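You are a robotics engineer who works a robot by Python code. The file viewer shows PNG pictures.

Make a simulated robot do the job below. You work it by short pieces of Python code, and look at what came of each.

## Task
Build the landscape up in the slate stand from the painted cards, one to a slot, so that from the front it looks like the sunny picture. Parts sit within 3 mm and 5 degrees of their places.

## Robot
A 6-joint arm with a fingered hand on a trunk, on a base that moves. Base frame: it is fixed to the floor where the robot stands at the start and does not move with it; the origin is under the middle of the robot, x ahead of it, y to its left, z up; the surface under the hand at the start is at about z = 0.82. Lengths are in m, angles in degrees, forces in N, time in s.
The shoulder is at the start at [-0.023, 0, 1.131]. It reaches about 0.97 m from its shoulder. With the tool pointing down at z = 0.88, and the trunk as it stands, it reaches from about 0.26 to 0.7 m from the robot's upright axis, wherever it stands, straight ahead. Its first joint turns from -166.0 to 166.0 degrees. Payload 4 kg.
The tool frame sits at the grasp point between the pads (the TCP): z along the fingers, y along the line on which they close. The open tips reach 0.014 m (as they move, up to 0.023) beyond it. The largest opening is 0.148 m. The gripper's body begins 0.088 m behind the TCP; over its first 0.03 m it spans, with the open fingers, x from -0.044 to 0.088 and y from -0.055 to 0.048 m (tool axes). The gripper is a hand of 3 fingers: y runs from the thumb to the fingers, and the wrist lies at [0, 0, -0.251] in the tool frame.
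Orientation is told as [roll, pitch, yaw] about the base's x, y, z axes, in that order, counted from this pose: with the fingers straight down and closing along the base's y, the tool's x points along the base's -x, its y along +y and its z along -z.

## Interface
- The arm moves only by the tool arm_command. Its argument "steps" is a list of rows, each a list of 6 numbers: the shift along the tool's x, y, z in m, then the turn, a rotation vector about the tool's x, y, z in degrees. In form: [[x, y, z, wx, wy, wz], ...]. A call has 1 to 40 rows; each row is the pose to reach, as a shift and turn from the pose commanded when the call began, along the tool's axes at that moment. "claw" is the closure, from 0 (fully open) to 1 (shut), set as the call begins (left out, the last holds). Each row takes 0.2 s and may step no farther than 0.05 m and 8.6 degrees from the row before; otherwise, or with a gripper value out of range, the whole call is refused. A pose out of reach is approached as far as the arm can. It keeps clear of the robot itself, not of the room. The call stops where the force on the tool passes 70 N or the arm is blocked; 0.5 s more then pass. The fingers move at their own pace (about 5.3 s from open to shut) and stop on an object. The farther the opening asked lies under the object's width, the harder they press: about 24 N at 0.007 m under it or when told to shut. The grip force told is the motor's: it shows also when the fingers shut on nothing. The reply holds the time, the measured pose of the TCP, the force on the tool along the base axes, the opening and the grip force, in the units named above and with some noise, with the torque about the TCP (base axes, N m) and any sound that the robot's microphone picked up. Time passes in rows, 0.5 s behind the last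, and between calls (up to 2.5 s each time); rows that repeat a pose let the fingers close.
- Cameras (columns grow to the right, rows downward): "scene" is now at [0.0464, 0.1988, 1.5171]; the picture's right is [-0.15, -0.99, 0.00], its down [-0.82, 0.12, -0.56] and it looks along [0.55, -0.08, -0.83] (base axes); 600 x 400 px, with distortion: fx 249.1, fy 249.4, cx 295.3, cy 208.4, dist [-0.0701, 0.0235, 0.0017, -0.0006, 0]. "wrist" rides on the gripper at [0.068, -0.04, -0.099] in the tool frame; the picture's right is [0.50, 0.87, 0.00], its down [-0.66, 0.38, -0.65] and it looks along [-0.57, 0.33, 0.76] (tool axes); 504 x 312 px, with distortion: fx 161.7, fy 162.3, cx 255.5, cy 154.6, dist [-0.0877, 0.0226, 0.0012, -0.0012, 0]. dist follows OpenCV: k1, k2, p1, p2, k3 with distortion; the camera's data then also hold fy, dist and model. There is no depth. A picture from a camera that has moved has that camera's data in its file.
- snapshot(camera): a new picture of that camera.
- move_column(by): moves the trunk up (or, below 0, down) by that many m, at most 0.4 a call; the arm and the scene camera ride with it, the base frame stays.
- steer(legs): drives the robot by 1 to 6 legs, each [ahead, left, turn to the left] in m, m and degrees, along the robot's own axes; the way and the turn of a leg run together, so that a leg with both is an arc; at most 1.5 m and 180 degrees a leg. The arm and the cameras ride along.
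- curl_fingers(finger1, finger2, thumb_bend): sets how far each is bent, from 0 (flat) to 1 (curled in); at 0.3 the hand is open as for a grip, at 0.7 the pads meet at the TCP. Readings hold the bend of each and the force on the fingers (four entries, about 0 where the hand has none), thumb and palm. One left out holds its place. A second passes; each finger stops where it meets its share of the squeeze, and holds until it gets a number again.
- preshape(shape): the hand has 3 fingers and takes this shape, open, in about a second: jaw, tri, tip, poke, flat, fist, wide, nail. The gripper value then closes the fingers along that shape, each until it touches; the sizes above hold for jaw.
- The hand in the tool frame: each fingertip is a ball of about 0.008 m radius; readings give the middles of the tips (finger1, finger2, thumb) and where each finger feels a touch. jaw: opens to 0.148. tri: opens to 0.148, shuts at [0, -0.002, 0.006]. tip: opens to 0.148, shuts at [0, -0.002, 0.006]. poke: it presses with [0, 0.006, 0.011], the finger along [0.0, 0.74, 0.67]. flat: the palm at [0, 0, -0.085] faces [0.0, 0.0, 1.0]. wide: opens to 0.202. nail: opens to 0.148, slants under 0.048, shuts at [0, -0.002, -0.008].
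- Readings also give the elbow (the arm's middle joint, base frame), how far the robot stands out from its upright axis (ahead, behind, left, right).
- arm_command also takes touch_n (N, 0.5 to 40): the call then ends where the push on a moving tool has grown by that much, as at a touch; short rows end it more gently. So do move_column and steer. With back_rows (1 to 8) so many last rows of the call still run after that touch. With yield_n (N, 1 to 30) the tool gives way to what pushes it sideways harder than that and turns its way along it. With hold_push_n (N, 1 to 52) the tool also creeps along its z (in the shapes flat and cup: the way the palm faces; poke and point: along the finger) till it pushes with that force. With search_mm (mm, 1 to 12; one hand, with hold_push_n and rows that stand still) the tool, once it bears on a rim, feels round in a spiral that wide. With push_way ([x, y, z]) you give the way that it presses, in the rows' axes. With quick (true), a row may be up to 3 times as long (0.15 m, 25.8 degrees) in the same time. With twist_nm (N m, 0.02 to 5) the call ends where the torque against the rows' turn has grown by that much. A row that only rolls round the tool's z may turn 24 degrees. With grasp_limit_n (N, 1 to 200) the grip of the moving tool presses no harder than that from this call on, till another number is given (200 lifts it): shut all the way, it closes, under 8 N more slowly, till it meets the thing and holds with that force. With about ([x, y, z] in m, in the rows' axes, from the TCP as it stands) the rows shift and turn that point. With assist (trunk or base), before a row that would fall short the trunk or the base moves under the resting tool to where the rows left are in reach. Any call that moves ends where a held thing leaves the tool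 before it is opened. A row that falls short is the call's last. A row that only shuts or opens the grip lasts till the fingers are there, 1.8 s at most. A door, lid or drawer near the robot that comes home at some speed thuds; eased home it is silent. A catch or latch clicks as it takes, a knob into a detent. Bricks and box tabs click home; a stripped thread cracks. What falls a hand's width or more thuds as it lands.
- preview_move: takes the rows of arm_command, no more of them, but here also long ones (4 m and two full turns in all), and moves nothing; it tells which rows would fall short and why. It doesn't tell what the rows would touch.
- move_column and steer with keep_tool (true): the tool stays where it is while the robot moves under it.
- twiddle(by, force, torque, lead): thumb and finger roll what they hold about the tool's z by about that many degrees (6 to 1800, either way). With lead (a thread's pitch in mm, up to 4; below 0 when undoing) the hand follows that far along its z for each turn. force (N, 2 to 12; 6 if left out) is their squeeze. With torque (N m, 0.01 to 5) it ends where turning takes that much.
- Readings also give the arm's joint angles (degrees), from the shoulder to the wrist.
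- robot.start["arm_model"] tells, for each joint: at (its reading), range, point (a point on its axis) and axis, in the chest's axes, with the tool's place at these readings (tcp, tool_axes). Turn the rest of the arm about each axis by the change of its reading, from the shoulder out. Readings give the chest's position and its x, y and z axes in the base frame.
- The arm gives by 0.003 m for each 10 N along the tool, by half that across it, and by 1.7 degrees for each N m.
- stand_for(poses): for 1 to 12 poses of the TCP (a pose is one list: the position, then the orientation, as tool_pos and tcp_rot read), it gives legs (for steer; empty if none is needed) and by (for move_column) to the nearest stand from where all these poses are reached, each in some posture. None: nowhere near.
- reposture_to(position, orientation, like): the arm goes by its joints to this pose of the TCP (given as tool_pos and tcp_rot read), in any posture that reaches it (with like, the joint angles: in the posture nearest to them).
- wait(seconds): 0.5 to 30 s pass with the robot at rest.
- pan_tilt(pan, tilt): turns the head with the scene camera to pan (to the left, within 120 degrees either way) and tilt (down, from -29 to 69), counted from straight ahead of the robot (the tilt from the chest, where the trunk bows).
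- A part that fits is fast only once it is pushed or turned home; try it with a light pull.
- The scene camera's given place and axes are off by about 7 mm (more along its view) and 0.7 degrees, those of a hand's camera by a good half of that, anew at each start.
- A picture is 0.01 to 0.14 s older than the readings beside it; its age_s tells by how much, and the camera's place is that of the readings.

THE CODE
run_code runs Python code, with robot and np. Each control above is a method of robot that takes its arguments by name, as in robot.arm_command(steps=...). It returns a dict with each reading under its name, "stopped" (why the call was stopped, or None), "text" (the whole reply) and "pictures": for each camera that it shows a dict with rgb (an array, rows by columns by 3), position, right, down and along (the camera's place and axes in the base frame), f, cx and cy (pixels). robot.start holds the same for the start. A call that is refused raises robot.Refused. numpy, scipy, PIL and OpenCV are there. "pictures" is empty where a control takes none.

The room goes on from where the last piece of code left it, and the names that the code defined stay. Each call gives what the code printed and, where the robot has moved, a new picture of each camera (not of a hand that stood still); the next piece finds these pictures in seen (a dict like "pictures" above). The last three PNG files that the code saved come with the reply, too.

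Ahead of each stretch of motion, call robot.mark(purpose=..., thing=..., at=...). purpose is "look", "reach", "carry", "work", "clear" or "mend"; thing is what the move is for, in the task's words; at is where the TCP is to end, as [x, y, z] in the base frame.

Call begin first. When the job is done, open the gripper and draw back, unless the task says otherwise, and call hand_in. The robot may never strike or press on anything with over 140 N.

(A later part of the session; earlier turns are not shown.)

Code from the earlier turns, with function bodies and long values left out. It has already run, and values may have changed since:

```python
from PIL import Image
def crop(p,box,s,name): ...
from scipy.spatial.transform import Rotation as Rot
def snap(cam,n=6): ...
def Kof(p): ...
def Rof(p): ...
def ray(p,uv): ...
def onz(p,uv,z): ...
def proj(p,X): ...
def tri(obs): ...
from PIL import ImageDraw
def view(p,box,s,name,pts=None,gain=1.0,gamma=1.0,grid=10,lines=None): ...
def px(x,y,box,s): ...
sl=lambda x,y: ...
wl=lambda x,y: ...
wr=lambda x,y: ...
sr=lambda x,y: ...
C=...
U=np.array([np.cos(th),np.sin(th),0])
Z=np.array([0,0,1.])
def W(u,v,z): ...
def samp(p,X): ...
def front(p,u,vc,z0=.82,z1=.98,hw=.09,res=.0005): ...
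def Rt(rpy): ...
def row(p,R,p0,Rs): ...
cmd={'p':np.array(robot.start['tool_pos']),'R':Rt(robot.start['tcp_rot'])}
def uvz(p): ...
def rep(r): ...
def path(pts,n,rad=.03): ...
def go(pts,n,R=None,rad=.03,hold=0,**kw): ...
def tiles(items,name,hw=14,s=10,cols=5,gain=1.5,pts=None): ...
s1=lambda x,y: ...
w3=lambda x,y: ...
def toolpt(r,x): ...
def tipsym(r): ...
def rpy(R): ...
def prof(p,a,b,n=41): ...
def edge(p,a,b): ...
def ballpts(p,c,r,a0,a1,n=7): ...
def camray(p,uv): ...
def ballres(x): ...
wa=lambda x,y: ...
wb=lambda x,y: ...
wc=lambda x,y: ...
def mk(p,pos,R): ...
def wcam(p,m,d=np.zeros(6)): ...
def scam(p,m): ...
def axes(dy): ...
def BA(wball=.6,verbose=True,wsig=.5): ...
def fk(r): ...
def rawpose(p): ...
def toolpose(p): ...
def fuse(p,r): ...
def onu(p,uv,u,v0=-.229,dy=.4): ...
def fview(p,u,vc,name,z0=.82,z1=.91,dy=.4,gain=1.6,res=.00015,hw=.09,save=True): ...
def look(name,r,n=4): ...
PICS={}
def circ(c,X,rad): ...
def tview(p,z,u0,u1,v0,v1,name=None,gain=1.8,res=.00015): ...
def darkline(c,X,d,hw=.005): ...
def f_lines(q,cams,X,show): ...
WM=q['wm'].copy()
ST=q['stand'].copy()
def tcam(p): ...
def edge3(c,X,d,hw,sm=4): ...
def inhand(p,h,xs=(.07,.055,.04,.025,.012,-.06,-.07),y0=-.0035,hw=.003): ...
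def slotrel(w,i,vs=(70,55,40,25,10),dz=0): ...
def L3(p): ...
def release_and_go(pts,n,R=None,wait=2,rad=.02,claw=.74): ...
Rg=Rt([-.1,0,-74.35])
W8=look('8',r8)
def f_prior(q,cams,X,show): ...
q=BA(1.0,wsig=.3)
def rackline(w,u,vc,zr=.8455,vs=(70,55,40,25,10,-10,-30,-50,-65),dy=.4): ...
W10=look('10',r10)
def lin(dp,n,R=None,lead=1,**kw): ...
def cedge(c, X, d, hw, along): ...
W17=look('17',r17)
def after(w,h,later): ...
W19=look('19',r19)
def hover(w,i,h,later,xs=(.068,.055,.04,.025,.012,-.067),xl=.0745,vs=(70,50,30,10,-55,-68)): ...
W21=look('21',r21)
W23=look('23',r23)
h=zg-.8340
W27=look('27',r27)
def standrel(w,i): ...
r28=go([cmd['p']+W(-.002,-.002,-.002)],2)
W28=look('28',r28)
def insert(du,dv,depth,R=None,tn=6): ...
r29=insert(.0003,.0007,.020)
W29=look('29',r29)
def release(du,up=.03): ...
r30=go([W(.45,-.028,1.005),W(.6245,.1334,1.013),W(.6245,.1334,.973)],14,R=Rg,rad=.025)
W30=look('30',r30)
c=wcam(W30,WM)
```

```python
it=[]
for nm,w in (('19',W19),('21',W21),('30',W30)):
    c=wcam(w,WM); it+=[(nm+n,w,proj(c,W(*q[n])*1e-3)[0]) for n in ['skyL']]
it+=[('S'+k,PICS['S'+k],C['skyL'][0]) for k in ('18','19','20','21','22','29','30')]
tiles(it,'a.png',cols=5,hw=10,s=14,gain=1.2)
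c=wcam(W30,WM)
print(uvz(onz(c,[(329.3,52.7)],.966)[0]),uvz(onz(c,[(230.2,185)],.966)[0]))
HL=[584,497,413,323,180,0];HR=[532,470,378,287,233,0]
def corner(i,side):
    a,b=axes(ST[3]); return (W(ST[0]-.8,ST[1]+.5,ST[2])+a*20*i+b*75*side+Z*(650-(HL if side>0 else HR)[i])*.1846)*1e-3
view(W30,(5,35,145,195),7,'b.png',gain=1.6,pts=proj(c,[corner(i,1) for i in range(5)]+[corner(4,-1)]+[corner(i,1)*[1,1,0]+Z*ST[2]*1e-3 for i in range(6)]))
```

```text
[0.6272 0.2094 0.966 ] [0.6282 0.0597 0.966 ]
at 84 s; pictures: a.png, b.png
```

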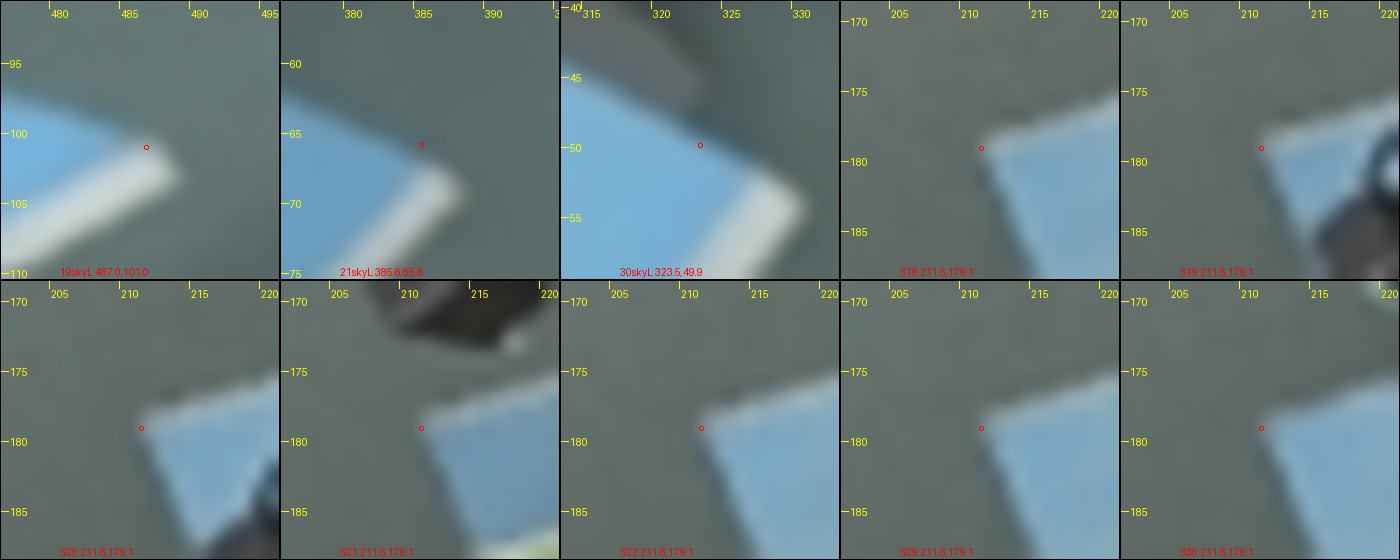

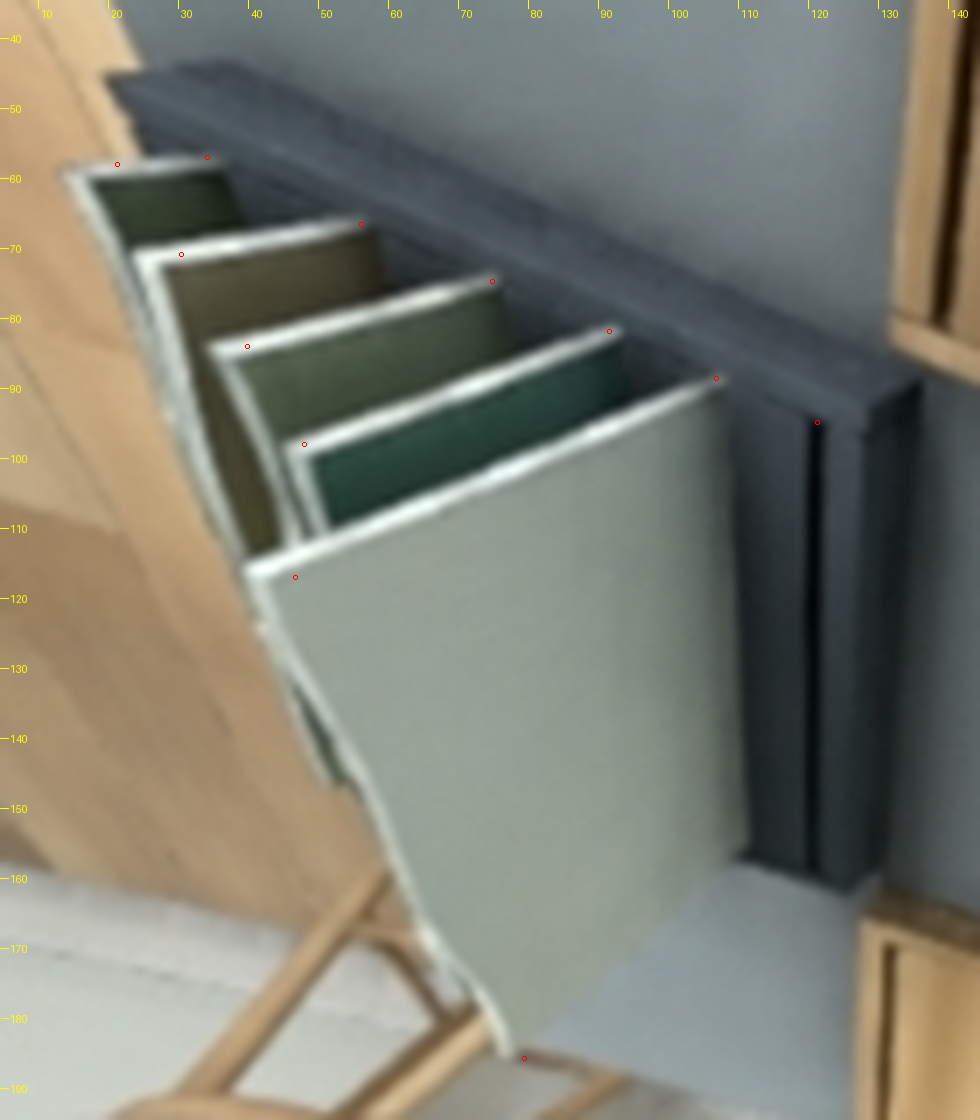

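```python
ZL=[865.6,882.9,895.3,912.8,935.6,970];ZR=[871.2,884.1,900,918.6,925.2,970]
def corner(i,side):
    a,b=axes(ST[3]); return (W(ST[0]-.8,ST[1]+.5,0)+a*20*i+b*75*side+Z*(ZL if side>0 else ZR)[i])*1e-3
it=[]
for nm,w,n in (('8',W8,1),('19',W19,3),('21',W21,3),('30',W30,5),('10',W10,1),('17',W17,2),('27',W27,0)):
    c=wcam(w,WM); it+=[(f'W{nm} c{i}',w,proj(c,corner(i,1))[0]) for i in range(n)]
c=wcam(W27,WM); it+=[(f'W27 c{i}',W27,proj(c,corner(i,1))[0]) for i in (2,3)]
c=wcam(W8,WM); it+=[(f'W8 R0',W8,proj(c,corner(0,-1))[0])]
c=wcam(W19,WM); it+=[(f'W19 R2',W19,proj(c,corner(2,-1))[0])]
c=wcam(W30,WM); it+=[(f'W30 R4',W30,proj(c,corner(4,-1))[0])]
tiles(it,'a.png',cols=5,hw=10,s=14,gain=1.3)
cs=scam(PICS['S21'],q['sm']); view(PICS['S21'],(280,190,370,270),11,'b.png',gain=1.6,pts=proj(cs,[corner(i,s_) for i in range(3) for s_ in(1,-1)]))
cs=scam(PICS['S30'],q['sm']); view(PICS['S30'],(280,190,370,270),11,'c.png',gain=1.6,pts=proj(cs,[corner(i,s_) for i in range(5) for s_ in(1,-1)]))
```

```text
at 84 s; pictures: a.png, b.png, c.png
```

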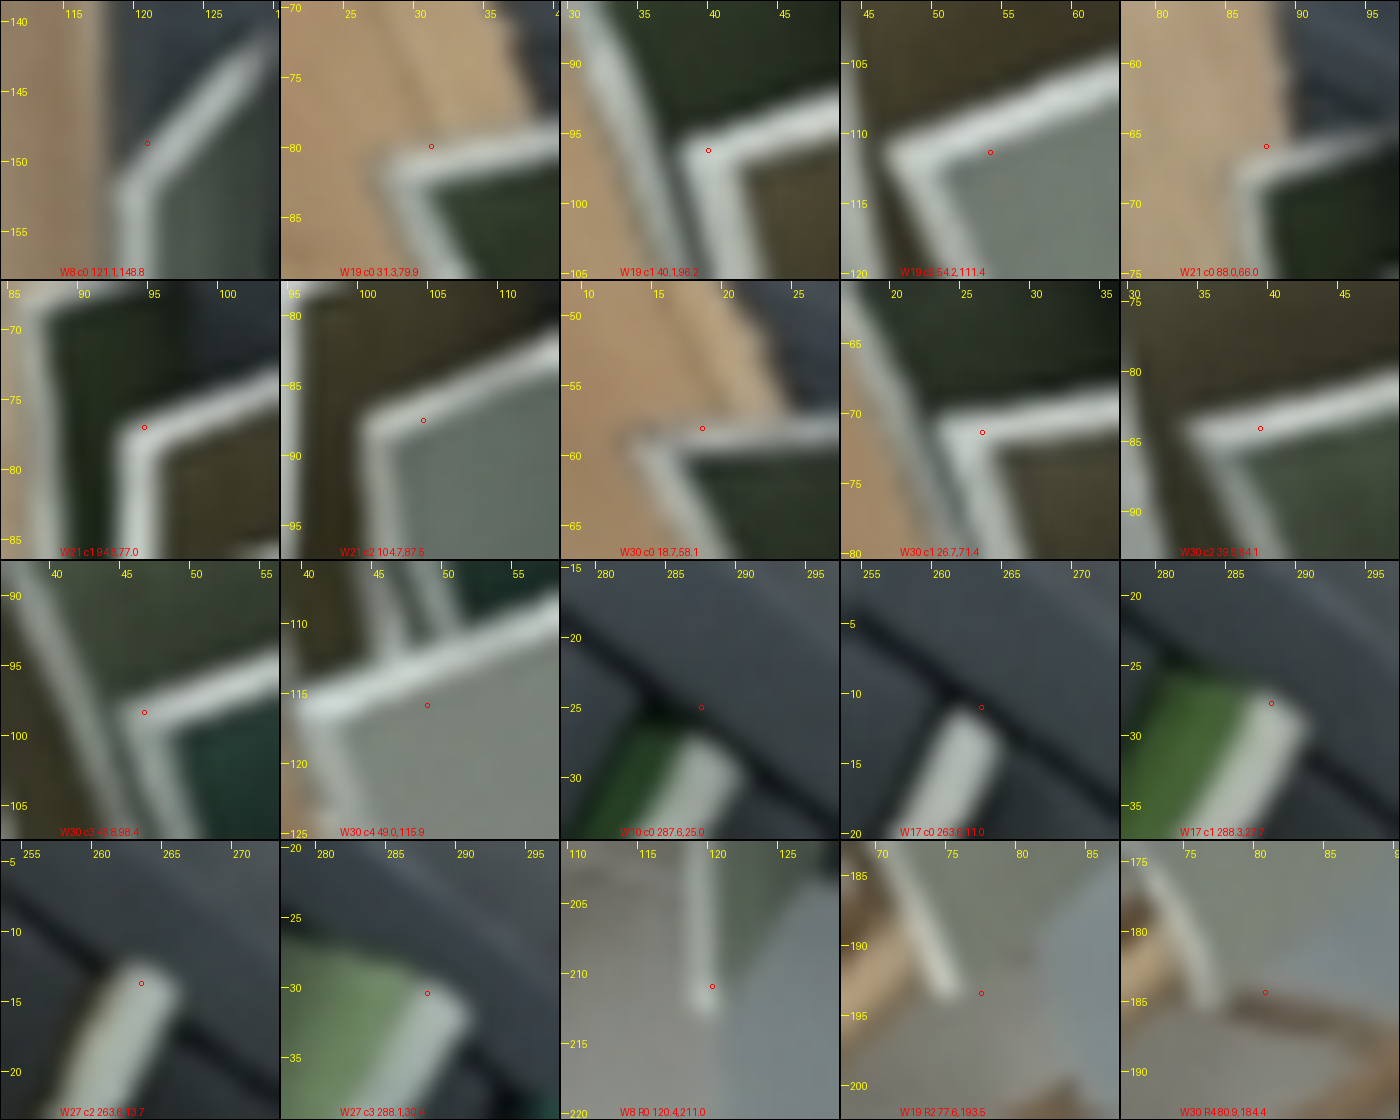

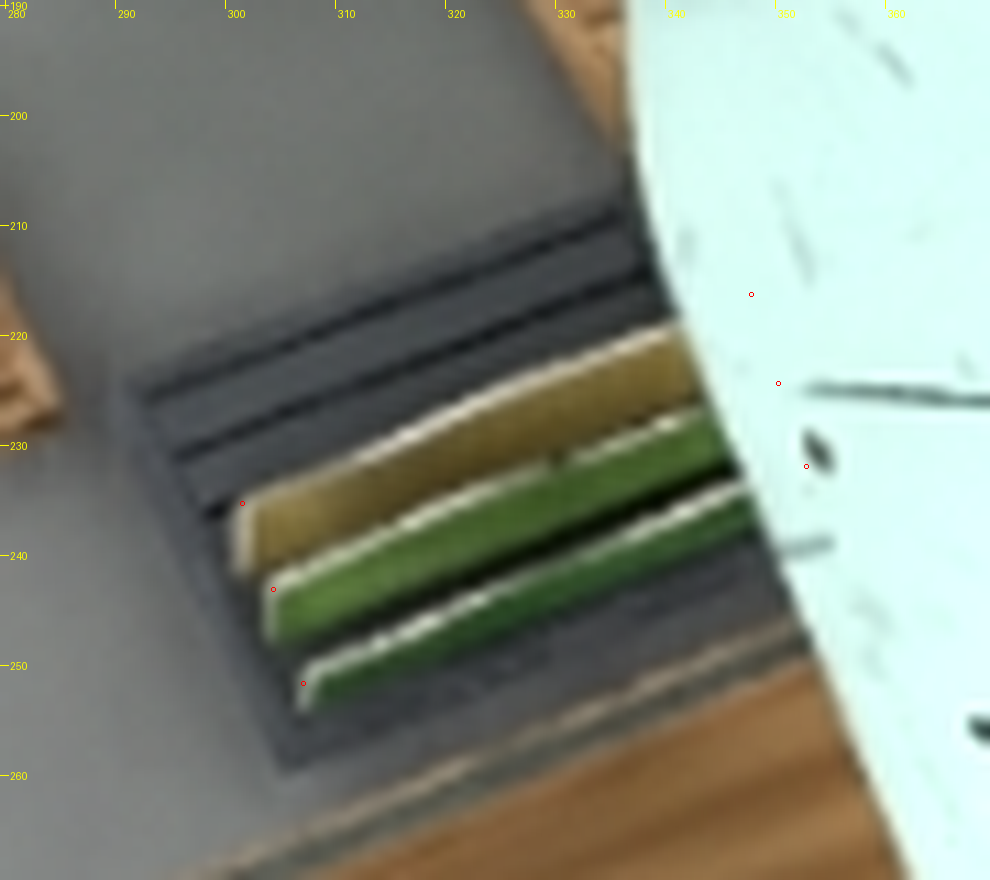

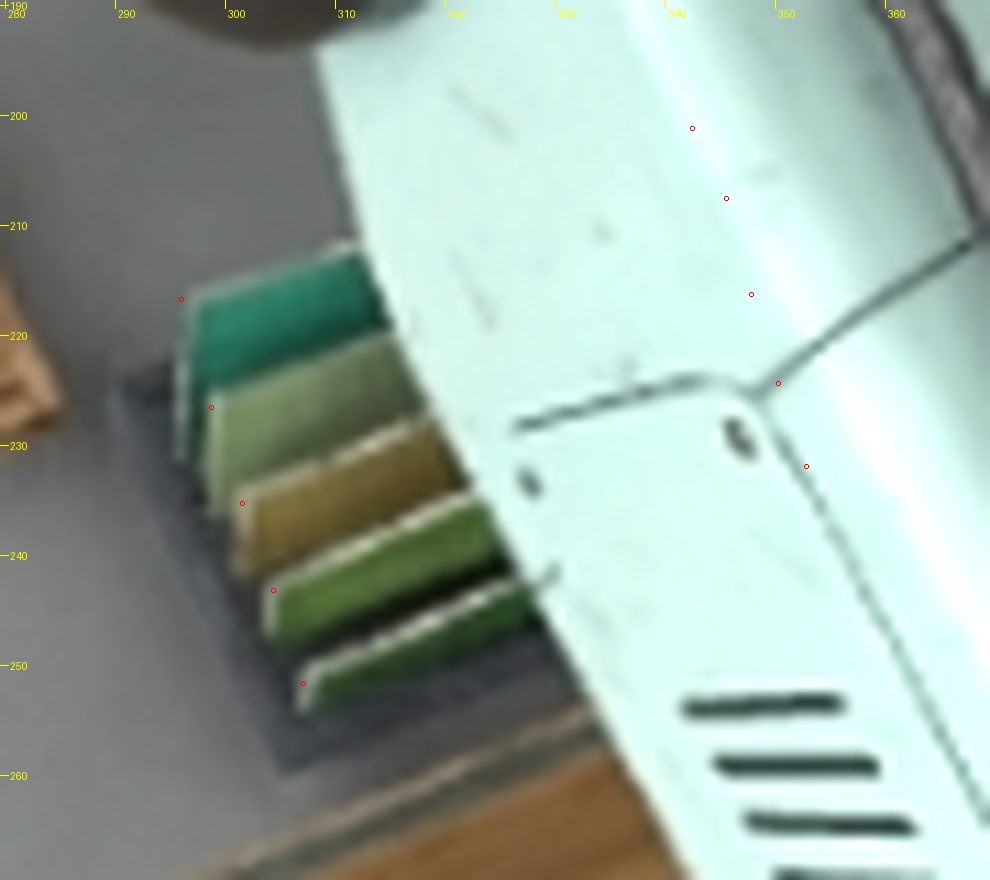

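```python
WM2=q['wm']
O={0:[(W8,(119.9,152.0)),(W19,(28.8,81.5)),(W21,(86.9,67.9)),(W30,(15.2,59.2)),(W10,(288.7,28.0)),(W17,(263.3,11.9))],
1:[(W19,(39.7,96.1)),(W21,(94.4,78)),(W30,(25.0,71.2)),(W17,(289.3,27.7))],
2:[(W19,(48.2,111.5)),(W21,(101.6,88)),(W30,(35.8,84.4)),(W27,(264.3,13))],
3:[(W30,(46.6,98.6)),(W27,(289.2,30.2))]}
for i,o in O.items():
    X,e=tri([(wcam(w,WM2),uv) for w,uv in o]); print(i,(uvz(X)*1e3).round(1),'exp',(uvz(corner(i,1))*1e3).round(1),e)
def side(p,v,u0=.325,u1=.47,z0=.815,z1=.985,res=.00025,gain=1.7):
    a,b=axes(ST[3]); uu,zz=np.meshgrid(np.arange(u0,u1,res),np.arange(z1,z0,-res))
    im=Image.fromarray(np.clip(gain*samp(p,W(.348,v,0)+(uu[...,None]-.348)*a+zz[...,None]*Z),0,255).astype(np.uint8)); d=ImageDraw.Draw(im)
    for z in np.arange(.82,z1,.01):
        y=(z1-z)/res; d.text((2,y-5),f'{z:.2f}',fill='red')
        for i in range(6): x=(.3474+.02*i-u0)/res; d.line([x-3,y,x+3,y],fill='red');d.line([x,y-3,x,y+3],fill='red')
    return np.array(im)
Image.fromarray(np.vstack([np.hstack([side(wcam(w,WM2),.0258) for w in ws]) for ws in ((W8,W19),(W21,W30))])).save('a.png')
```

```text
0 [348.1  25.1 868.9] exp [347.4  25.9 865.6] [array([ 0.1, -0.5]), array([-0.3,  0.7]), array([-0.4, -0.4]), array([0.8, 0.5]), array([-0.3, -1. ]), array([0.6, 0.7])]
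1 [367.7  26.4 883.9] exp [367.4  26.1 882.9] [array([-0.5,  0.6]), array([ 0. , -0.7]), array([0.7, 0.5]), array([-0.1, -0.2])]
2 [387.   27.1 898.9] exp [387.4  26.2 895.3] [array([1.2, 0.9]), array([ 0.6, -0.1]), array([-1. , -0.1]), array([-0.5, -1.1])]
3 [407.9  26.9 913.4] exp [407.4  26.4 912.8] [array([0., 0.]), array([-0., -0.])]
at 84 s; pictures: a.png
```

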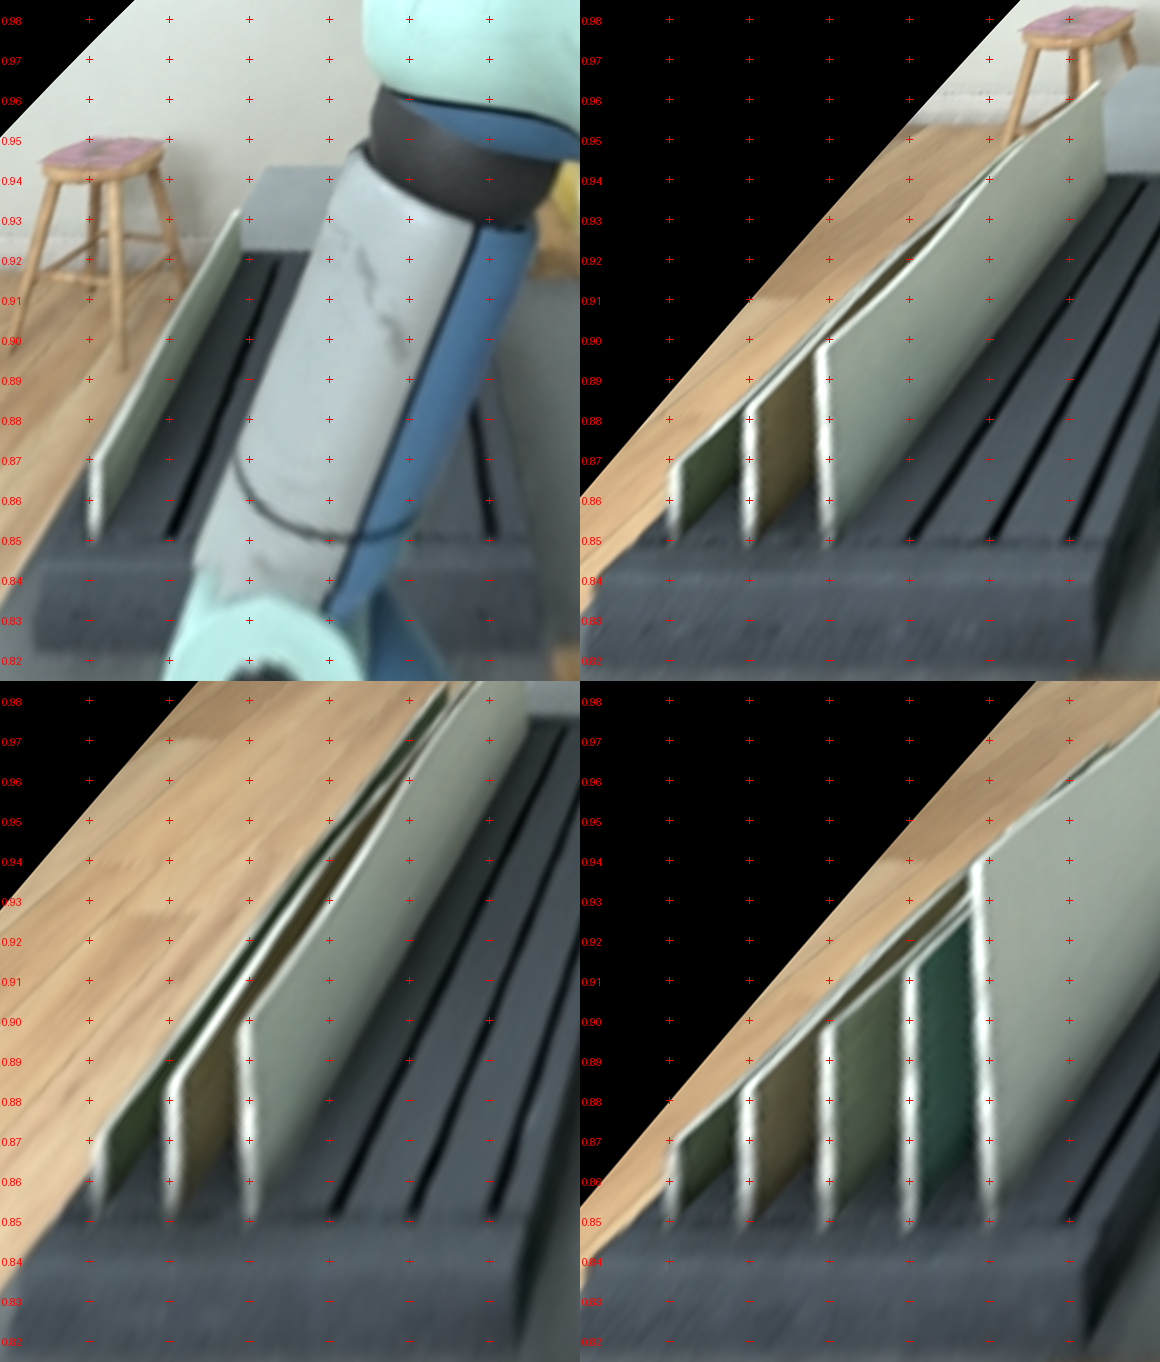

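```python
r31=go([cmd['p']+W(-.0057,.001,-.012)],5,hold=4,claw=1,grasp_limit_n=14)
W31=look('31',r31,2)
assert r31['finger forces'][4]>3 and r31['grip_width']<.0055
zg=toolpose(W31)[0][2]; h=zg-.8330; print('h',h)
robot.mark(purpose='carry',thing='sky card',at=L3(W(.4485,-.048,.837+h)))
p=cmd['p'].copy()
r32=go([p+Z*.10,W(.4488,-.048,p[2]+.095),W(.4488,-.048,.858+h)],26,rad=[.022,.035])
W32=look('32',r32); hover(W32,5,h,(),xs=(.068,.055,.04,.025,.012,-.008,-.02)); standrel(W32,5)
```

```text
t 86.1 stop None uvz [0.6179 0.134  0.9611] rot [0.1, -0.1, -74.4] F [ 0.1 -0.5 -0.2] M [0.01 0.01 0.03] w 0.002 gf 14.0 ff [0.1, 0.1, 0.0, 0.1, 13.6, 0.1] 
 tips [[0.0052, 0.0041, 0.0048], [-0.0057, 0.0037, 0.0052], [0.0, -0.0088, 0.0054]] cmd [0.6188 0.1344 0.961 ]
{'mean force': [-0.26, -0.07, 0.18], 'touch': [None, None, [0.0007, -0.0039, 0.0061]], "joints allow a turn about the tool's z of": [160.0, -180.0]}
31 pose [617.8 134.4 961.1] [  0.05  -0.09 -74.39] minus cmd [-1.   0.   0.1]
h 0.12807220789084428
t 91.5 stop None uvz [ 0.4496 -0.0457  0.9848] rot [0.1, -0.1, -74.4] F [ 0.3  0.2 -0.1] M [-0.02 -0.01 -0.03] w 0.0016 gf 14.6 ff [0.0, 0.0, 0.1, 0.0, 13.4, 0.1] 
 tips [[0.0052, 0.0041, 0.0048], [-0.0057, 0.0037, 0.0052], [0.0, -0.0088, 0.0054]] cmd [ 0.4488 -0.048   0.9861]
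{'touch': [None, None, [0.0003, -0.0035, 0.0062]], "joints allow a turn about the tool's z of": [170.0, -160.0]}
32 pose [448.8 -47.4 985.6] [  0.06  -0.07 -74.43] minus cmd [-0.   0.6 -0.5]
bottom front edge x [ 68.  55.  40.  25.  12.  -8. -20.] y [-0.2  -0.22 -0.23 -0.32 -0.31 -0.07 -0.29]
left edge x [74.93 74.98 74.95 74.93 75.03]
base of card 4 -> slot centre y [-0.38 -0.62 -0.73 -1.01 -0.91 -0.71]
end line x [  nan   nan 76.93 75.46 75.41 75.5 ]
 y [-7.4 -6.9 -6.4 -5.9 -5.4 -4.9 -4.4 -3.9 -3.4 -2.9 -2.4 -1.9 -1.4 -0.9 -0.4  0.1  0.6  1.1  1.6  2.1  2.6]
 R [26. 27. 27. 27. 27. 28. 27. 26. 24. 19. 14. 10.  9. 10. 13. 16. 19. 24. 29. 34. 37.]
 B [35. 36. 36. 36. 36. 36. 36. 34. 31. 26. 21. 16. 15. 16. 20. 24. 30. 37. 44. 51. 56.]
 y [-7.3 -6.8 -6.3 -5.8 -5.3 -4.8 -4.3 -3.8 -3.3 -2.8 -2.3 -1.8 -1.3 -0.8 -0.3  0.2  0.7  1.2  1.7  2.2  2.7]
 R [18. 18. 18. 18. 18. 19. 19. 19. 18. 16. 13. 10.  8.  8.  9. 12. 16. 21. 26. 30. 33.]
 B [25. 25. 26. 26. 26. 26. 26. 26. 25. 22. 19. 16. 15. 15. 17. 21. 26. 33. 40. 46. 50.]
at 92 s; pictures: scene, wrist, a.png, b.png, c.png
```

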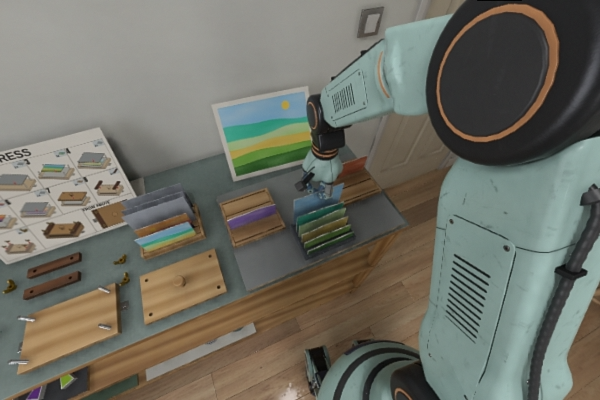

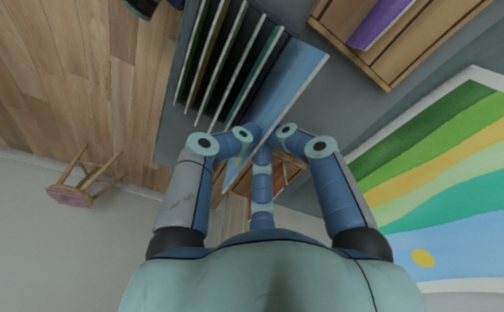

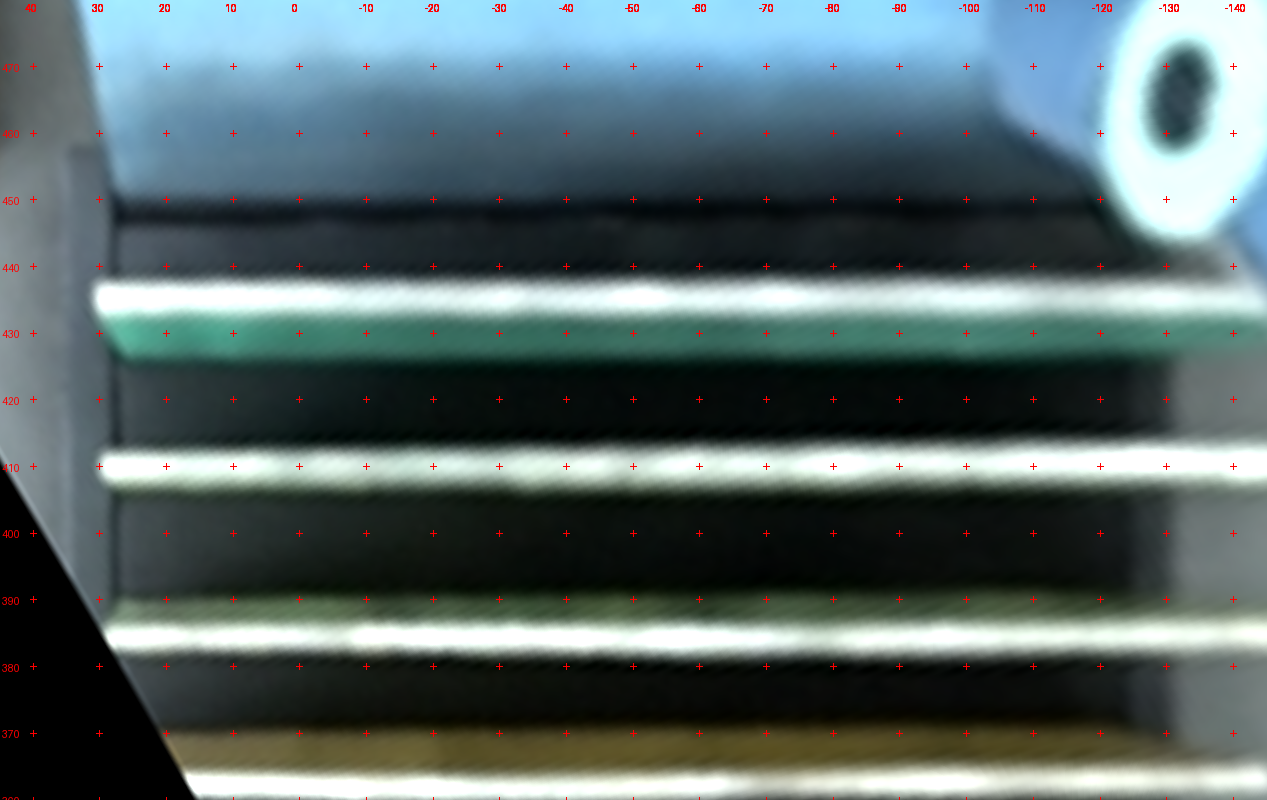

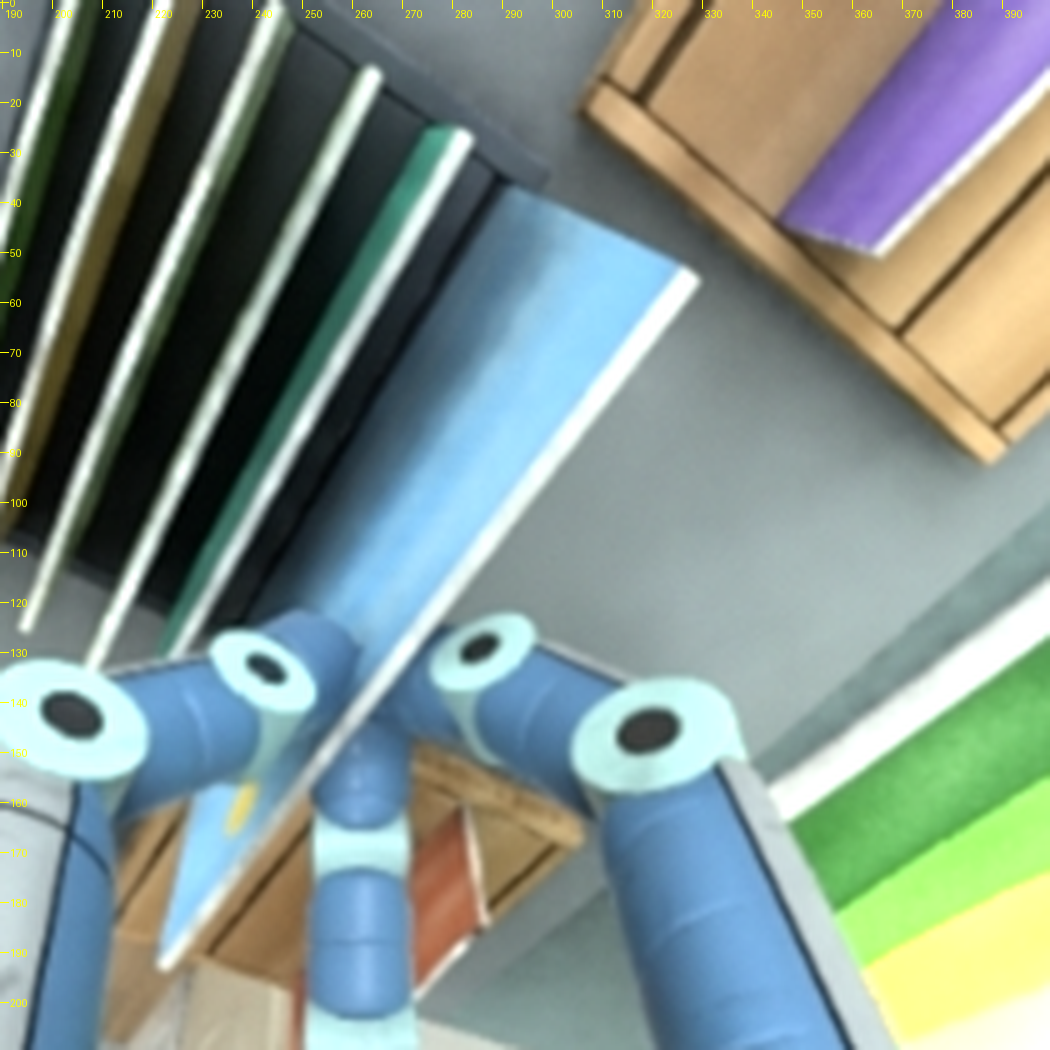

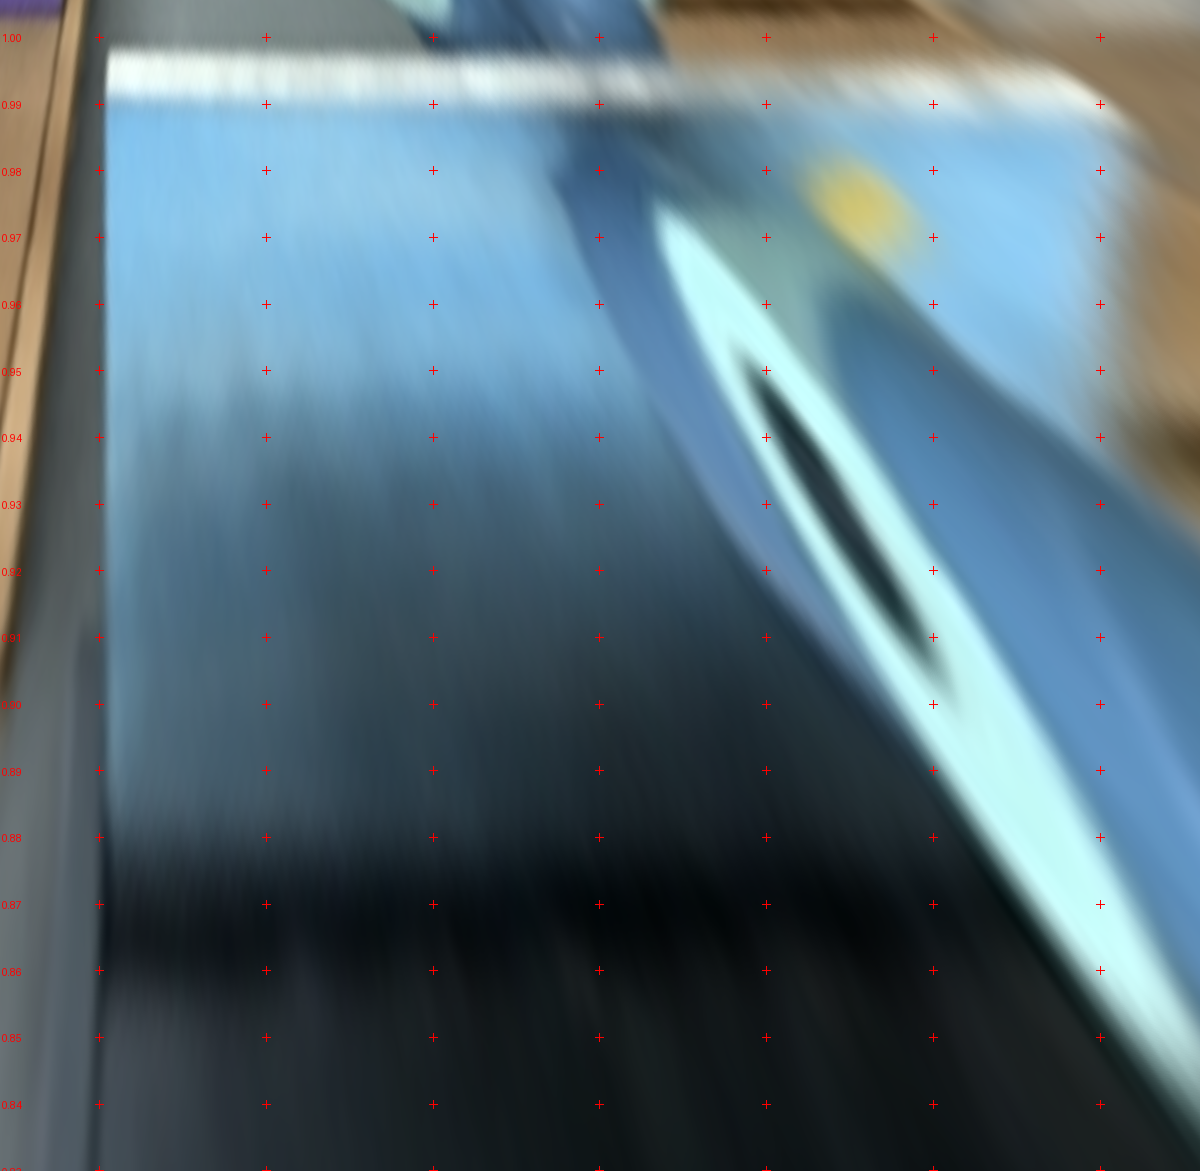

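```python
r33=go([cmd['p']+W(-.0015,-.0002,-.0042)],3)
W33=look('33',r33); hover(W33,5,h,(),xs=(.068,.055,.04,.025,.012,-.008,-.02)); standrel(W33,5)
```

```text
t 92.4 stop None uvz [ 0.4468 -0.047   0.9804] rot [0.1, -0.1, -74.4] F [-0.5  0.4 -0.9] M [-0.01 -0.01 -0.01] w 0.0016 gf 13.9 ff [0.1, 0.0, 0.0, 0.0, 13.3, 0.0] 
 tips [[0.0052, 0.0041, 0.0048], [-0.0057, 0.0037, 0.0052], [0.0, -0.0088, 0.0054]] cmd [ 0.4473 -0.0482  0.9819]
{'touch': [None, None, [0.0001, -0.0037, 0.0058]], "joints allow a turn about the tool's z of": [170.0, -160.0]}
33 pose [446.6 -48.4 980.9] [  0.09  -0.1  -74.37] minus cmd [-0.7 -0.2 -1. ]
bottom front edge x [ 68.  55.  40.  25.  12.  -8. -20.] y [-0.07 -0.09 -0.28 -0.26 -0.62 -0.32 -0.62]
left edge x [74.81 74.85 74.88 75.06 75.03]
base of card 4 -> slot centre y [0.78 0.97 0.78 0.39 0.42 0.52]
end line x [  nan   nan 77.74 75.99 75.86 76.14]
 y [-5.2 -4.7 -4.2 -3.7 -3.2 -2.7 -2.2 -1.7 -1.2 -0.7 -0.2  0.3  0.8  1.3  1.8  2.3  2.8  3.3  3.8  4.3  4.8]
 R [26. 26. 26. 26. 25. 24. 21. 18. 14. 13. 17. 23. 31. 37. 41. 43. 43. 43. 43. 43. 43.]
 B [35. 35. 35. 34. 34. 33. 30. 27. 24. 24. 29. 37. 47. 55. 61. 64. 66. 66. 67. 67. 67.]
 y [-5.1 -4.6 -4.1 -3.6 -3.1 -2.6 -2.1 -1.6 -1.1 -0.6 -0.1  0.4  0.9  1.4  1.9  2.4  2.9  3.4  3.9  4.4  4.9]
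 R [16. 16. 16. 16. 15. 15. 13. 11. 10. 11. 15. 22. 28. 33. 36. 37. 37. 37. 37. 37. 37.]
 B [23. 23. 23. 23. 22. 21. 20. 18. 18. 21. 27. 35. 43. 49. 54. 56. 57. 57. 58. 58. 59.]
at 92 s; pictures: scene, wrist, a.png, b.png, c.png
```

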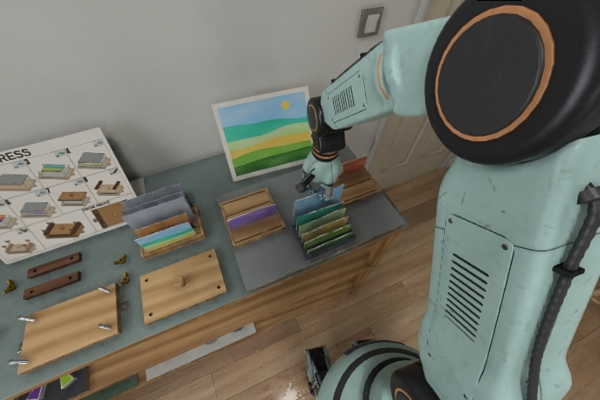

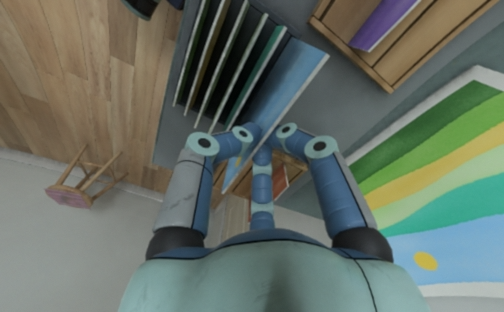

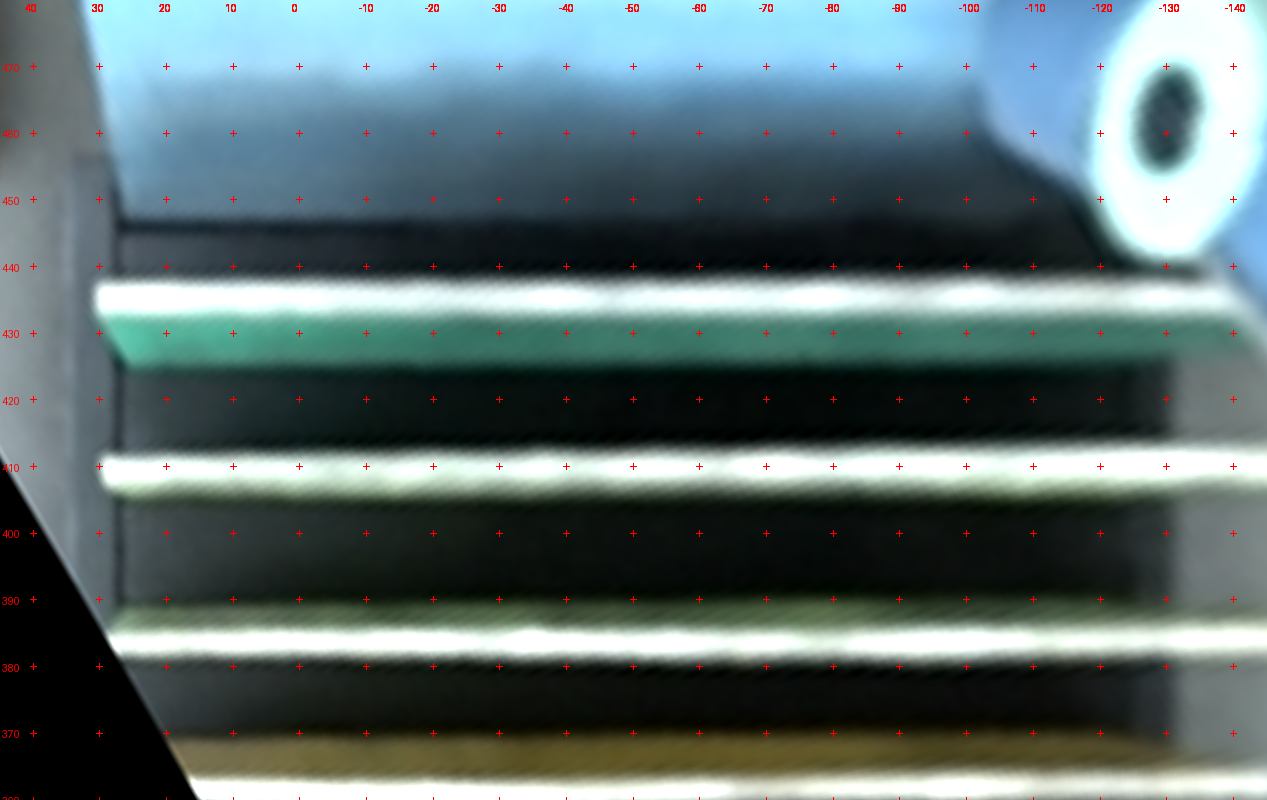

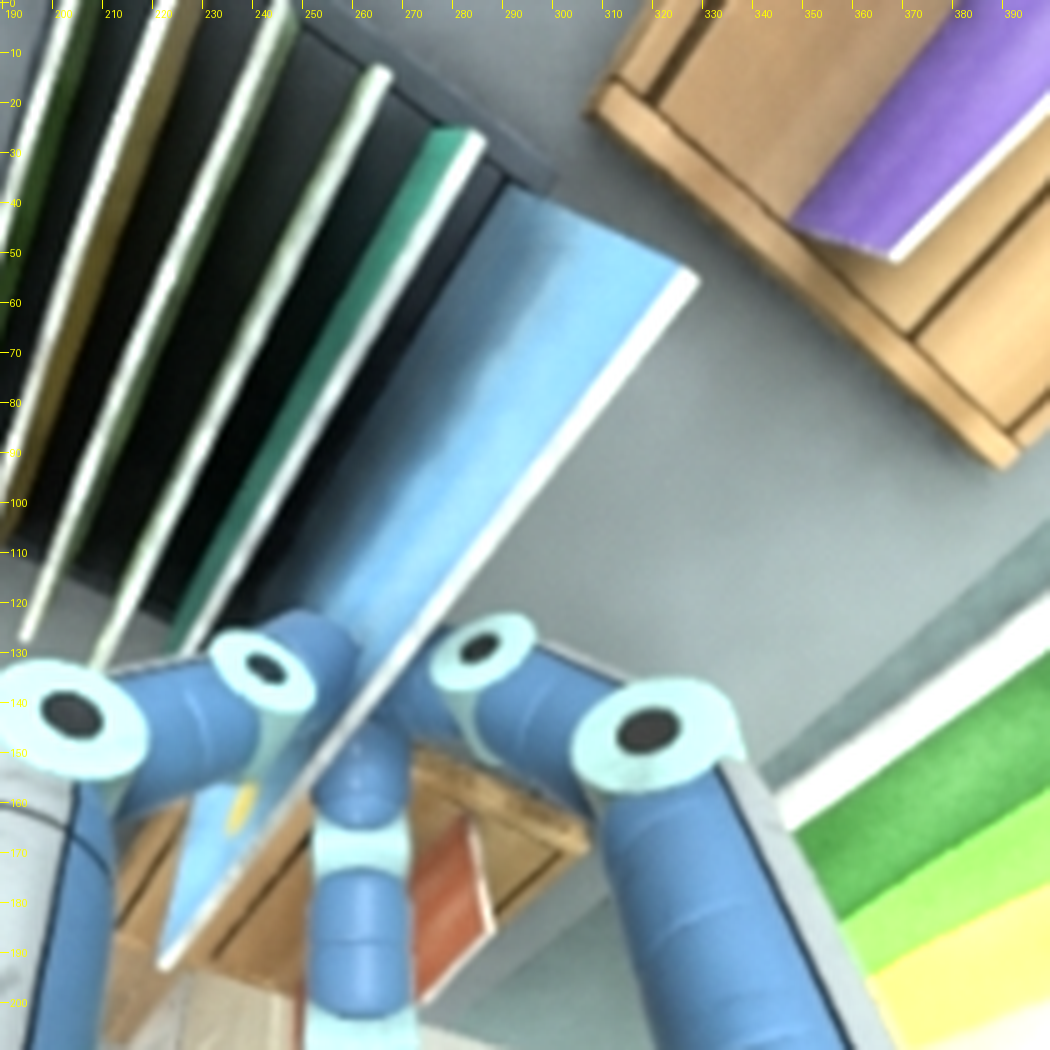

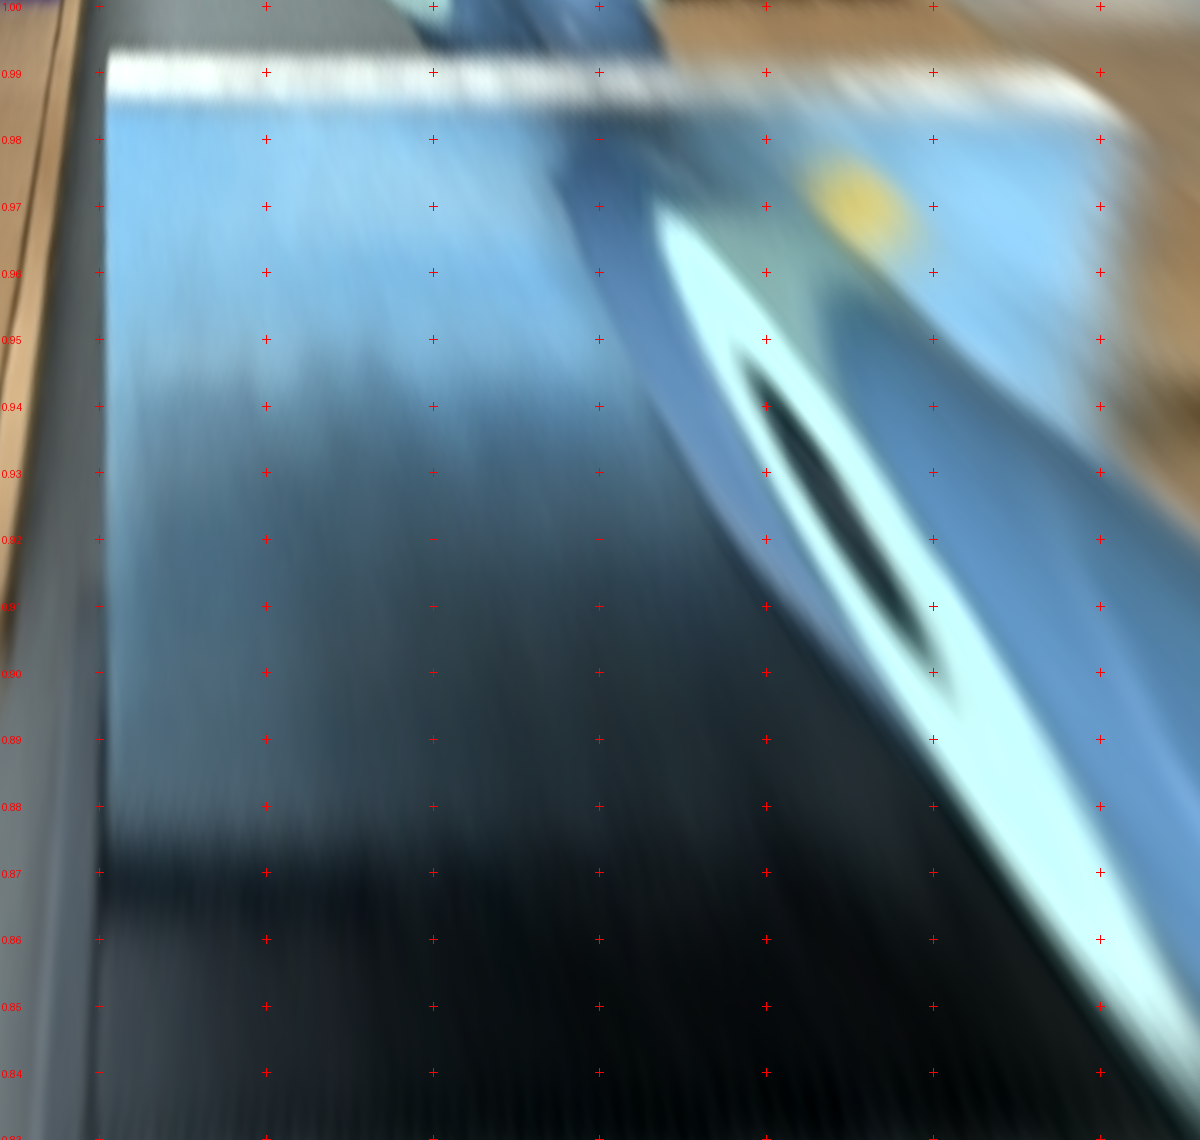

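```python
r34=insert(-.0007,0,.020)
W34=look('34',r34); after(W34,h,()); standrel(W34,5)
```

```text
t 94.7 stop None uvz [ 0.4465 -0.048   0.9632] rot [0.1, -0.1, -74.4] F [0.2 0.7 4.1] M [-0.02 -0.   -0.01] w 0.0016 gf 13.7 ff [0.0, 0.1, 0.0, 0.0, 14.1, 0.0] 
 tips [[0.0052, 0.0041, 0.0048], [-0.0057, 0.0037, 0.0052], [0.0, -0.0088, 0.0054]] cmd [ 0.4466 -0.0482  0.9619]
{'touch': [None, None, [0.0005, -0.0045, 0.0052]], "joints allow a turn about the tool's z of": [170.0, -160.0]}
34 pose [445.8 -48.3 963.9] [  0.09  -0.06 -74.41] minus cmd [-0.8 -0.1  2. ]
card bottom z 0.8358390894275574
base of card 4 -> slot centre y [1.8  1.74 1.79 1.82 1.96 2.29]
end line x [  nan   nan 76.64 76.05 76.02 77.53]
 y [-4.5 -4.  -3.5 -3.  -2.5 -2.  -1.5 -1.  -0.5  0.   0.5  1.   1.5  2.   2.5  3.   3.5  4.   4.5  5.   5.5]
 R [41. 27. 21. 20. 20. 21. 21. 24. 29. 35. 40. 43. 44. 44. 43. 43. 43. 43. 42. 42. 42.]
 B [49. 35. 29. 29. 30. 31. 33. 37. 45. 53. 60. 64. 66. 68. 68. 68. 69. 69. 70. 70. 70.]
 y [-4.4 -3.9 -3.4 -2.9 -2.4 -1.9 -1.4 -0.9 -0.4  0.1  0.6  1.1  1.6  2.1  2.6  3.1  3.6  4.1  4.6  5.1  5.6]
 R [32. 18. 12. 10. 10. 11. 12. 15. 19. 24. 29. 31. 33. 33. 33. 33. 34. 34. 34. 33. 33.]
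 B [38. 24. 18. 17. 18. 20. 22. 27. 33. 40. 46. 49. 52. 53. 53. 54. 54. 55. 55. 55. 56.]
at 95 s; pictures: scene, wrist, b.png, c.png
```

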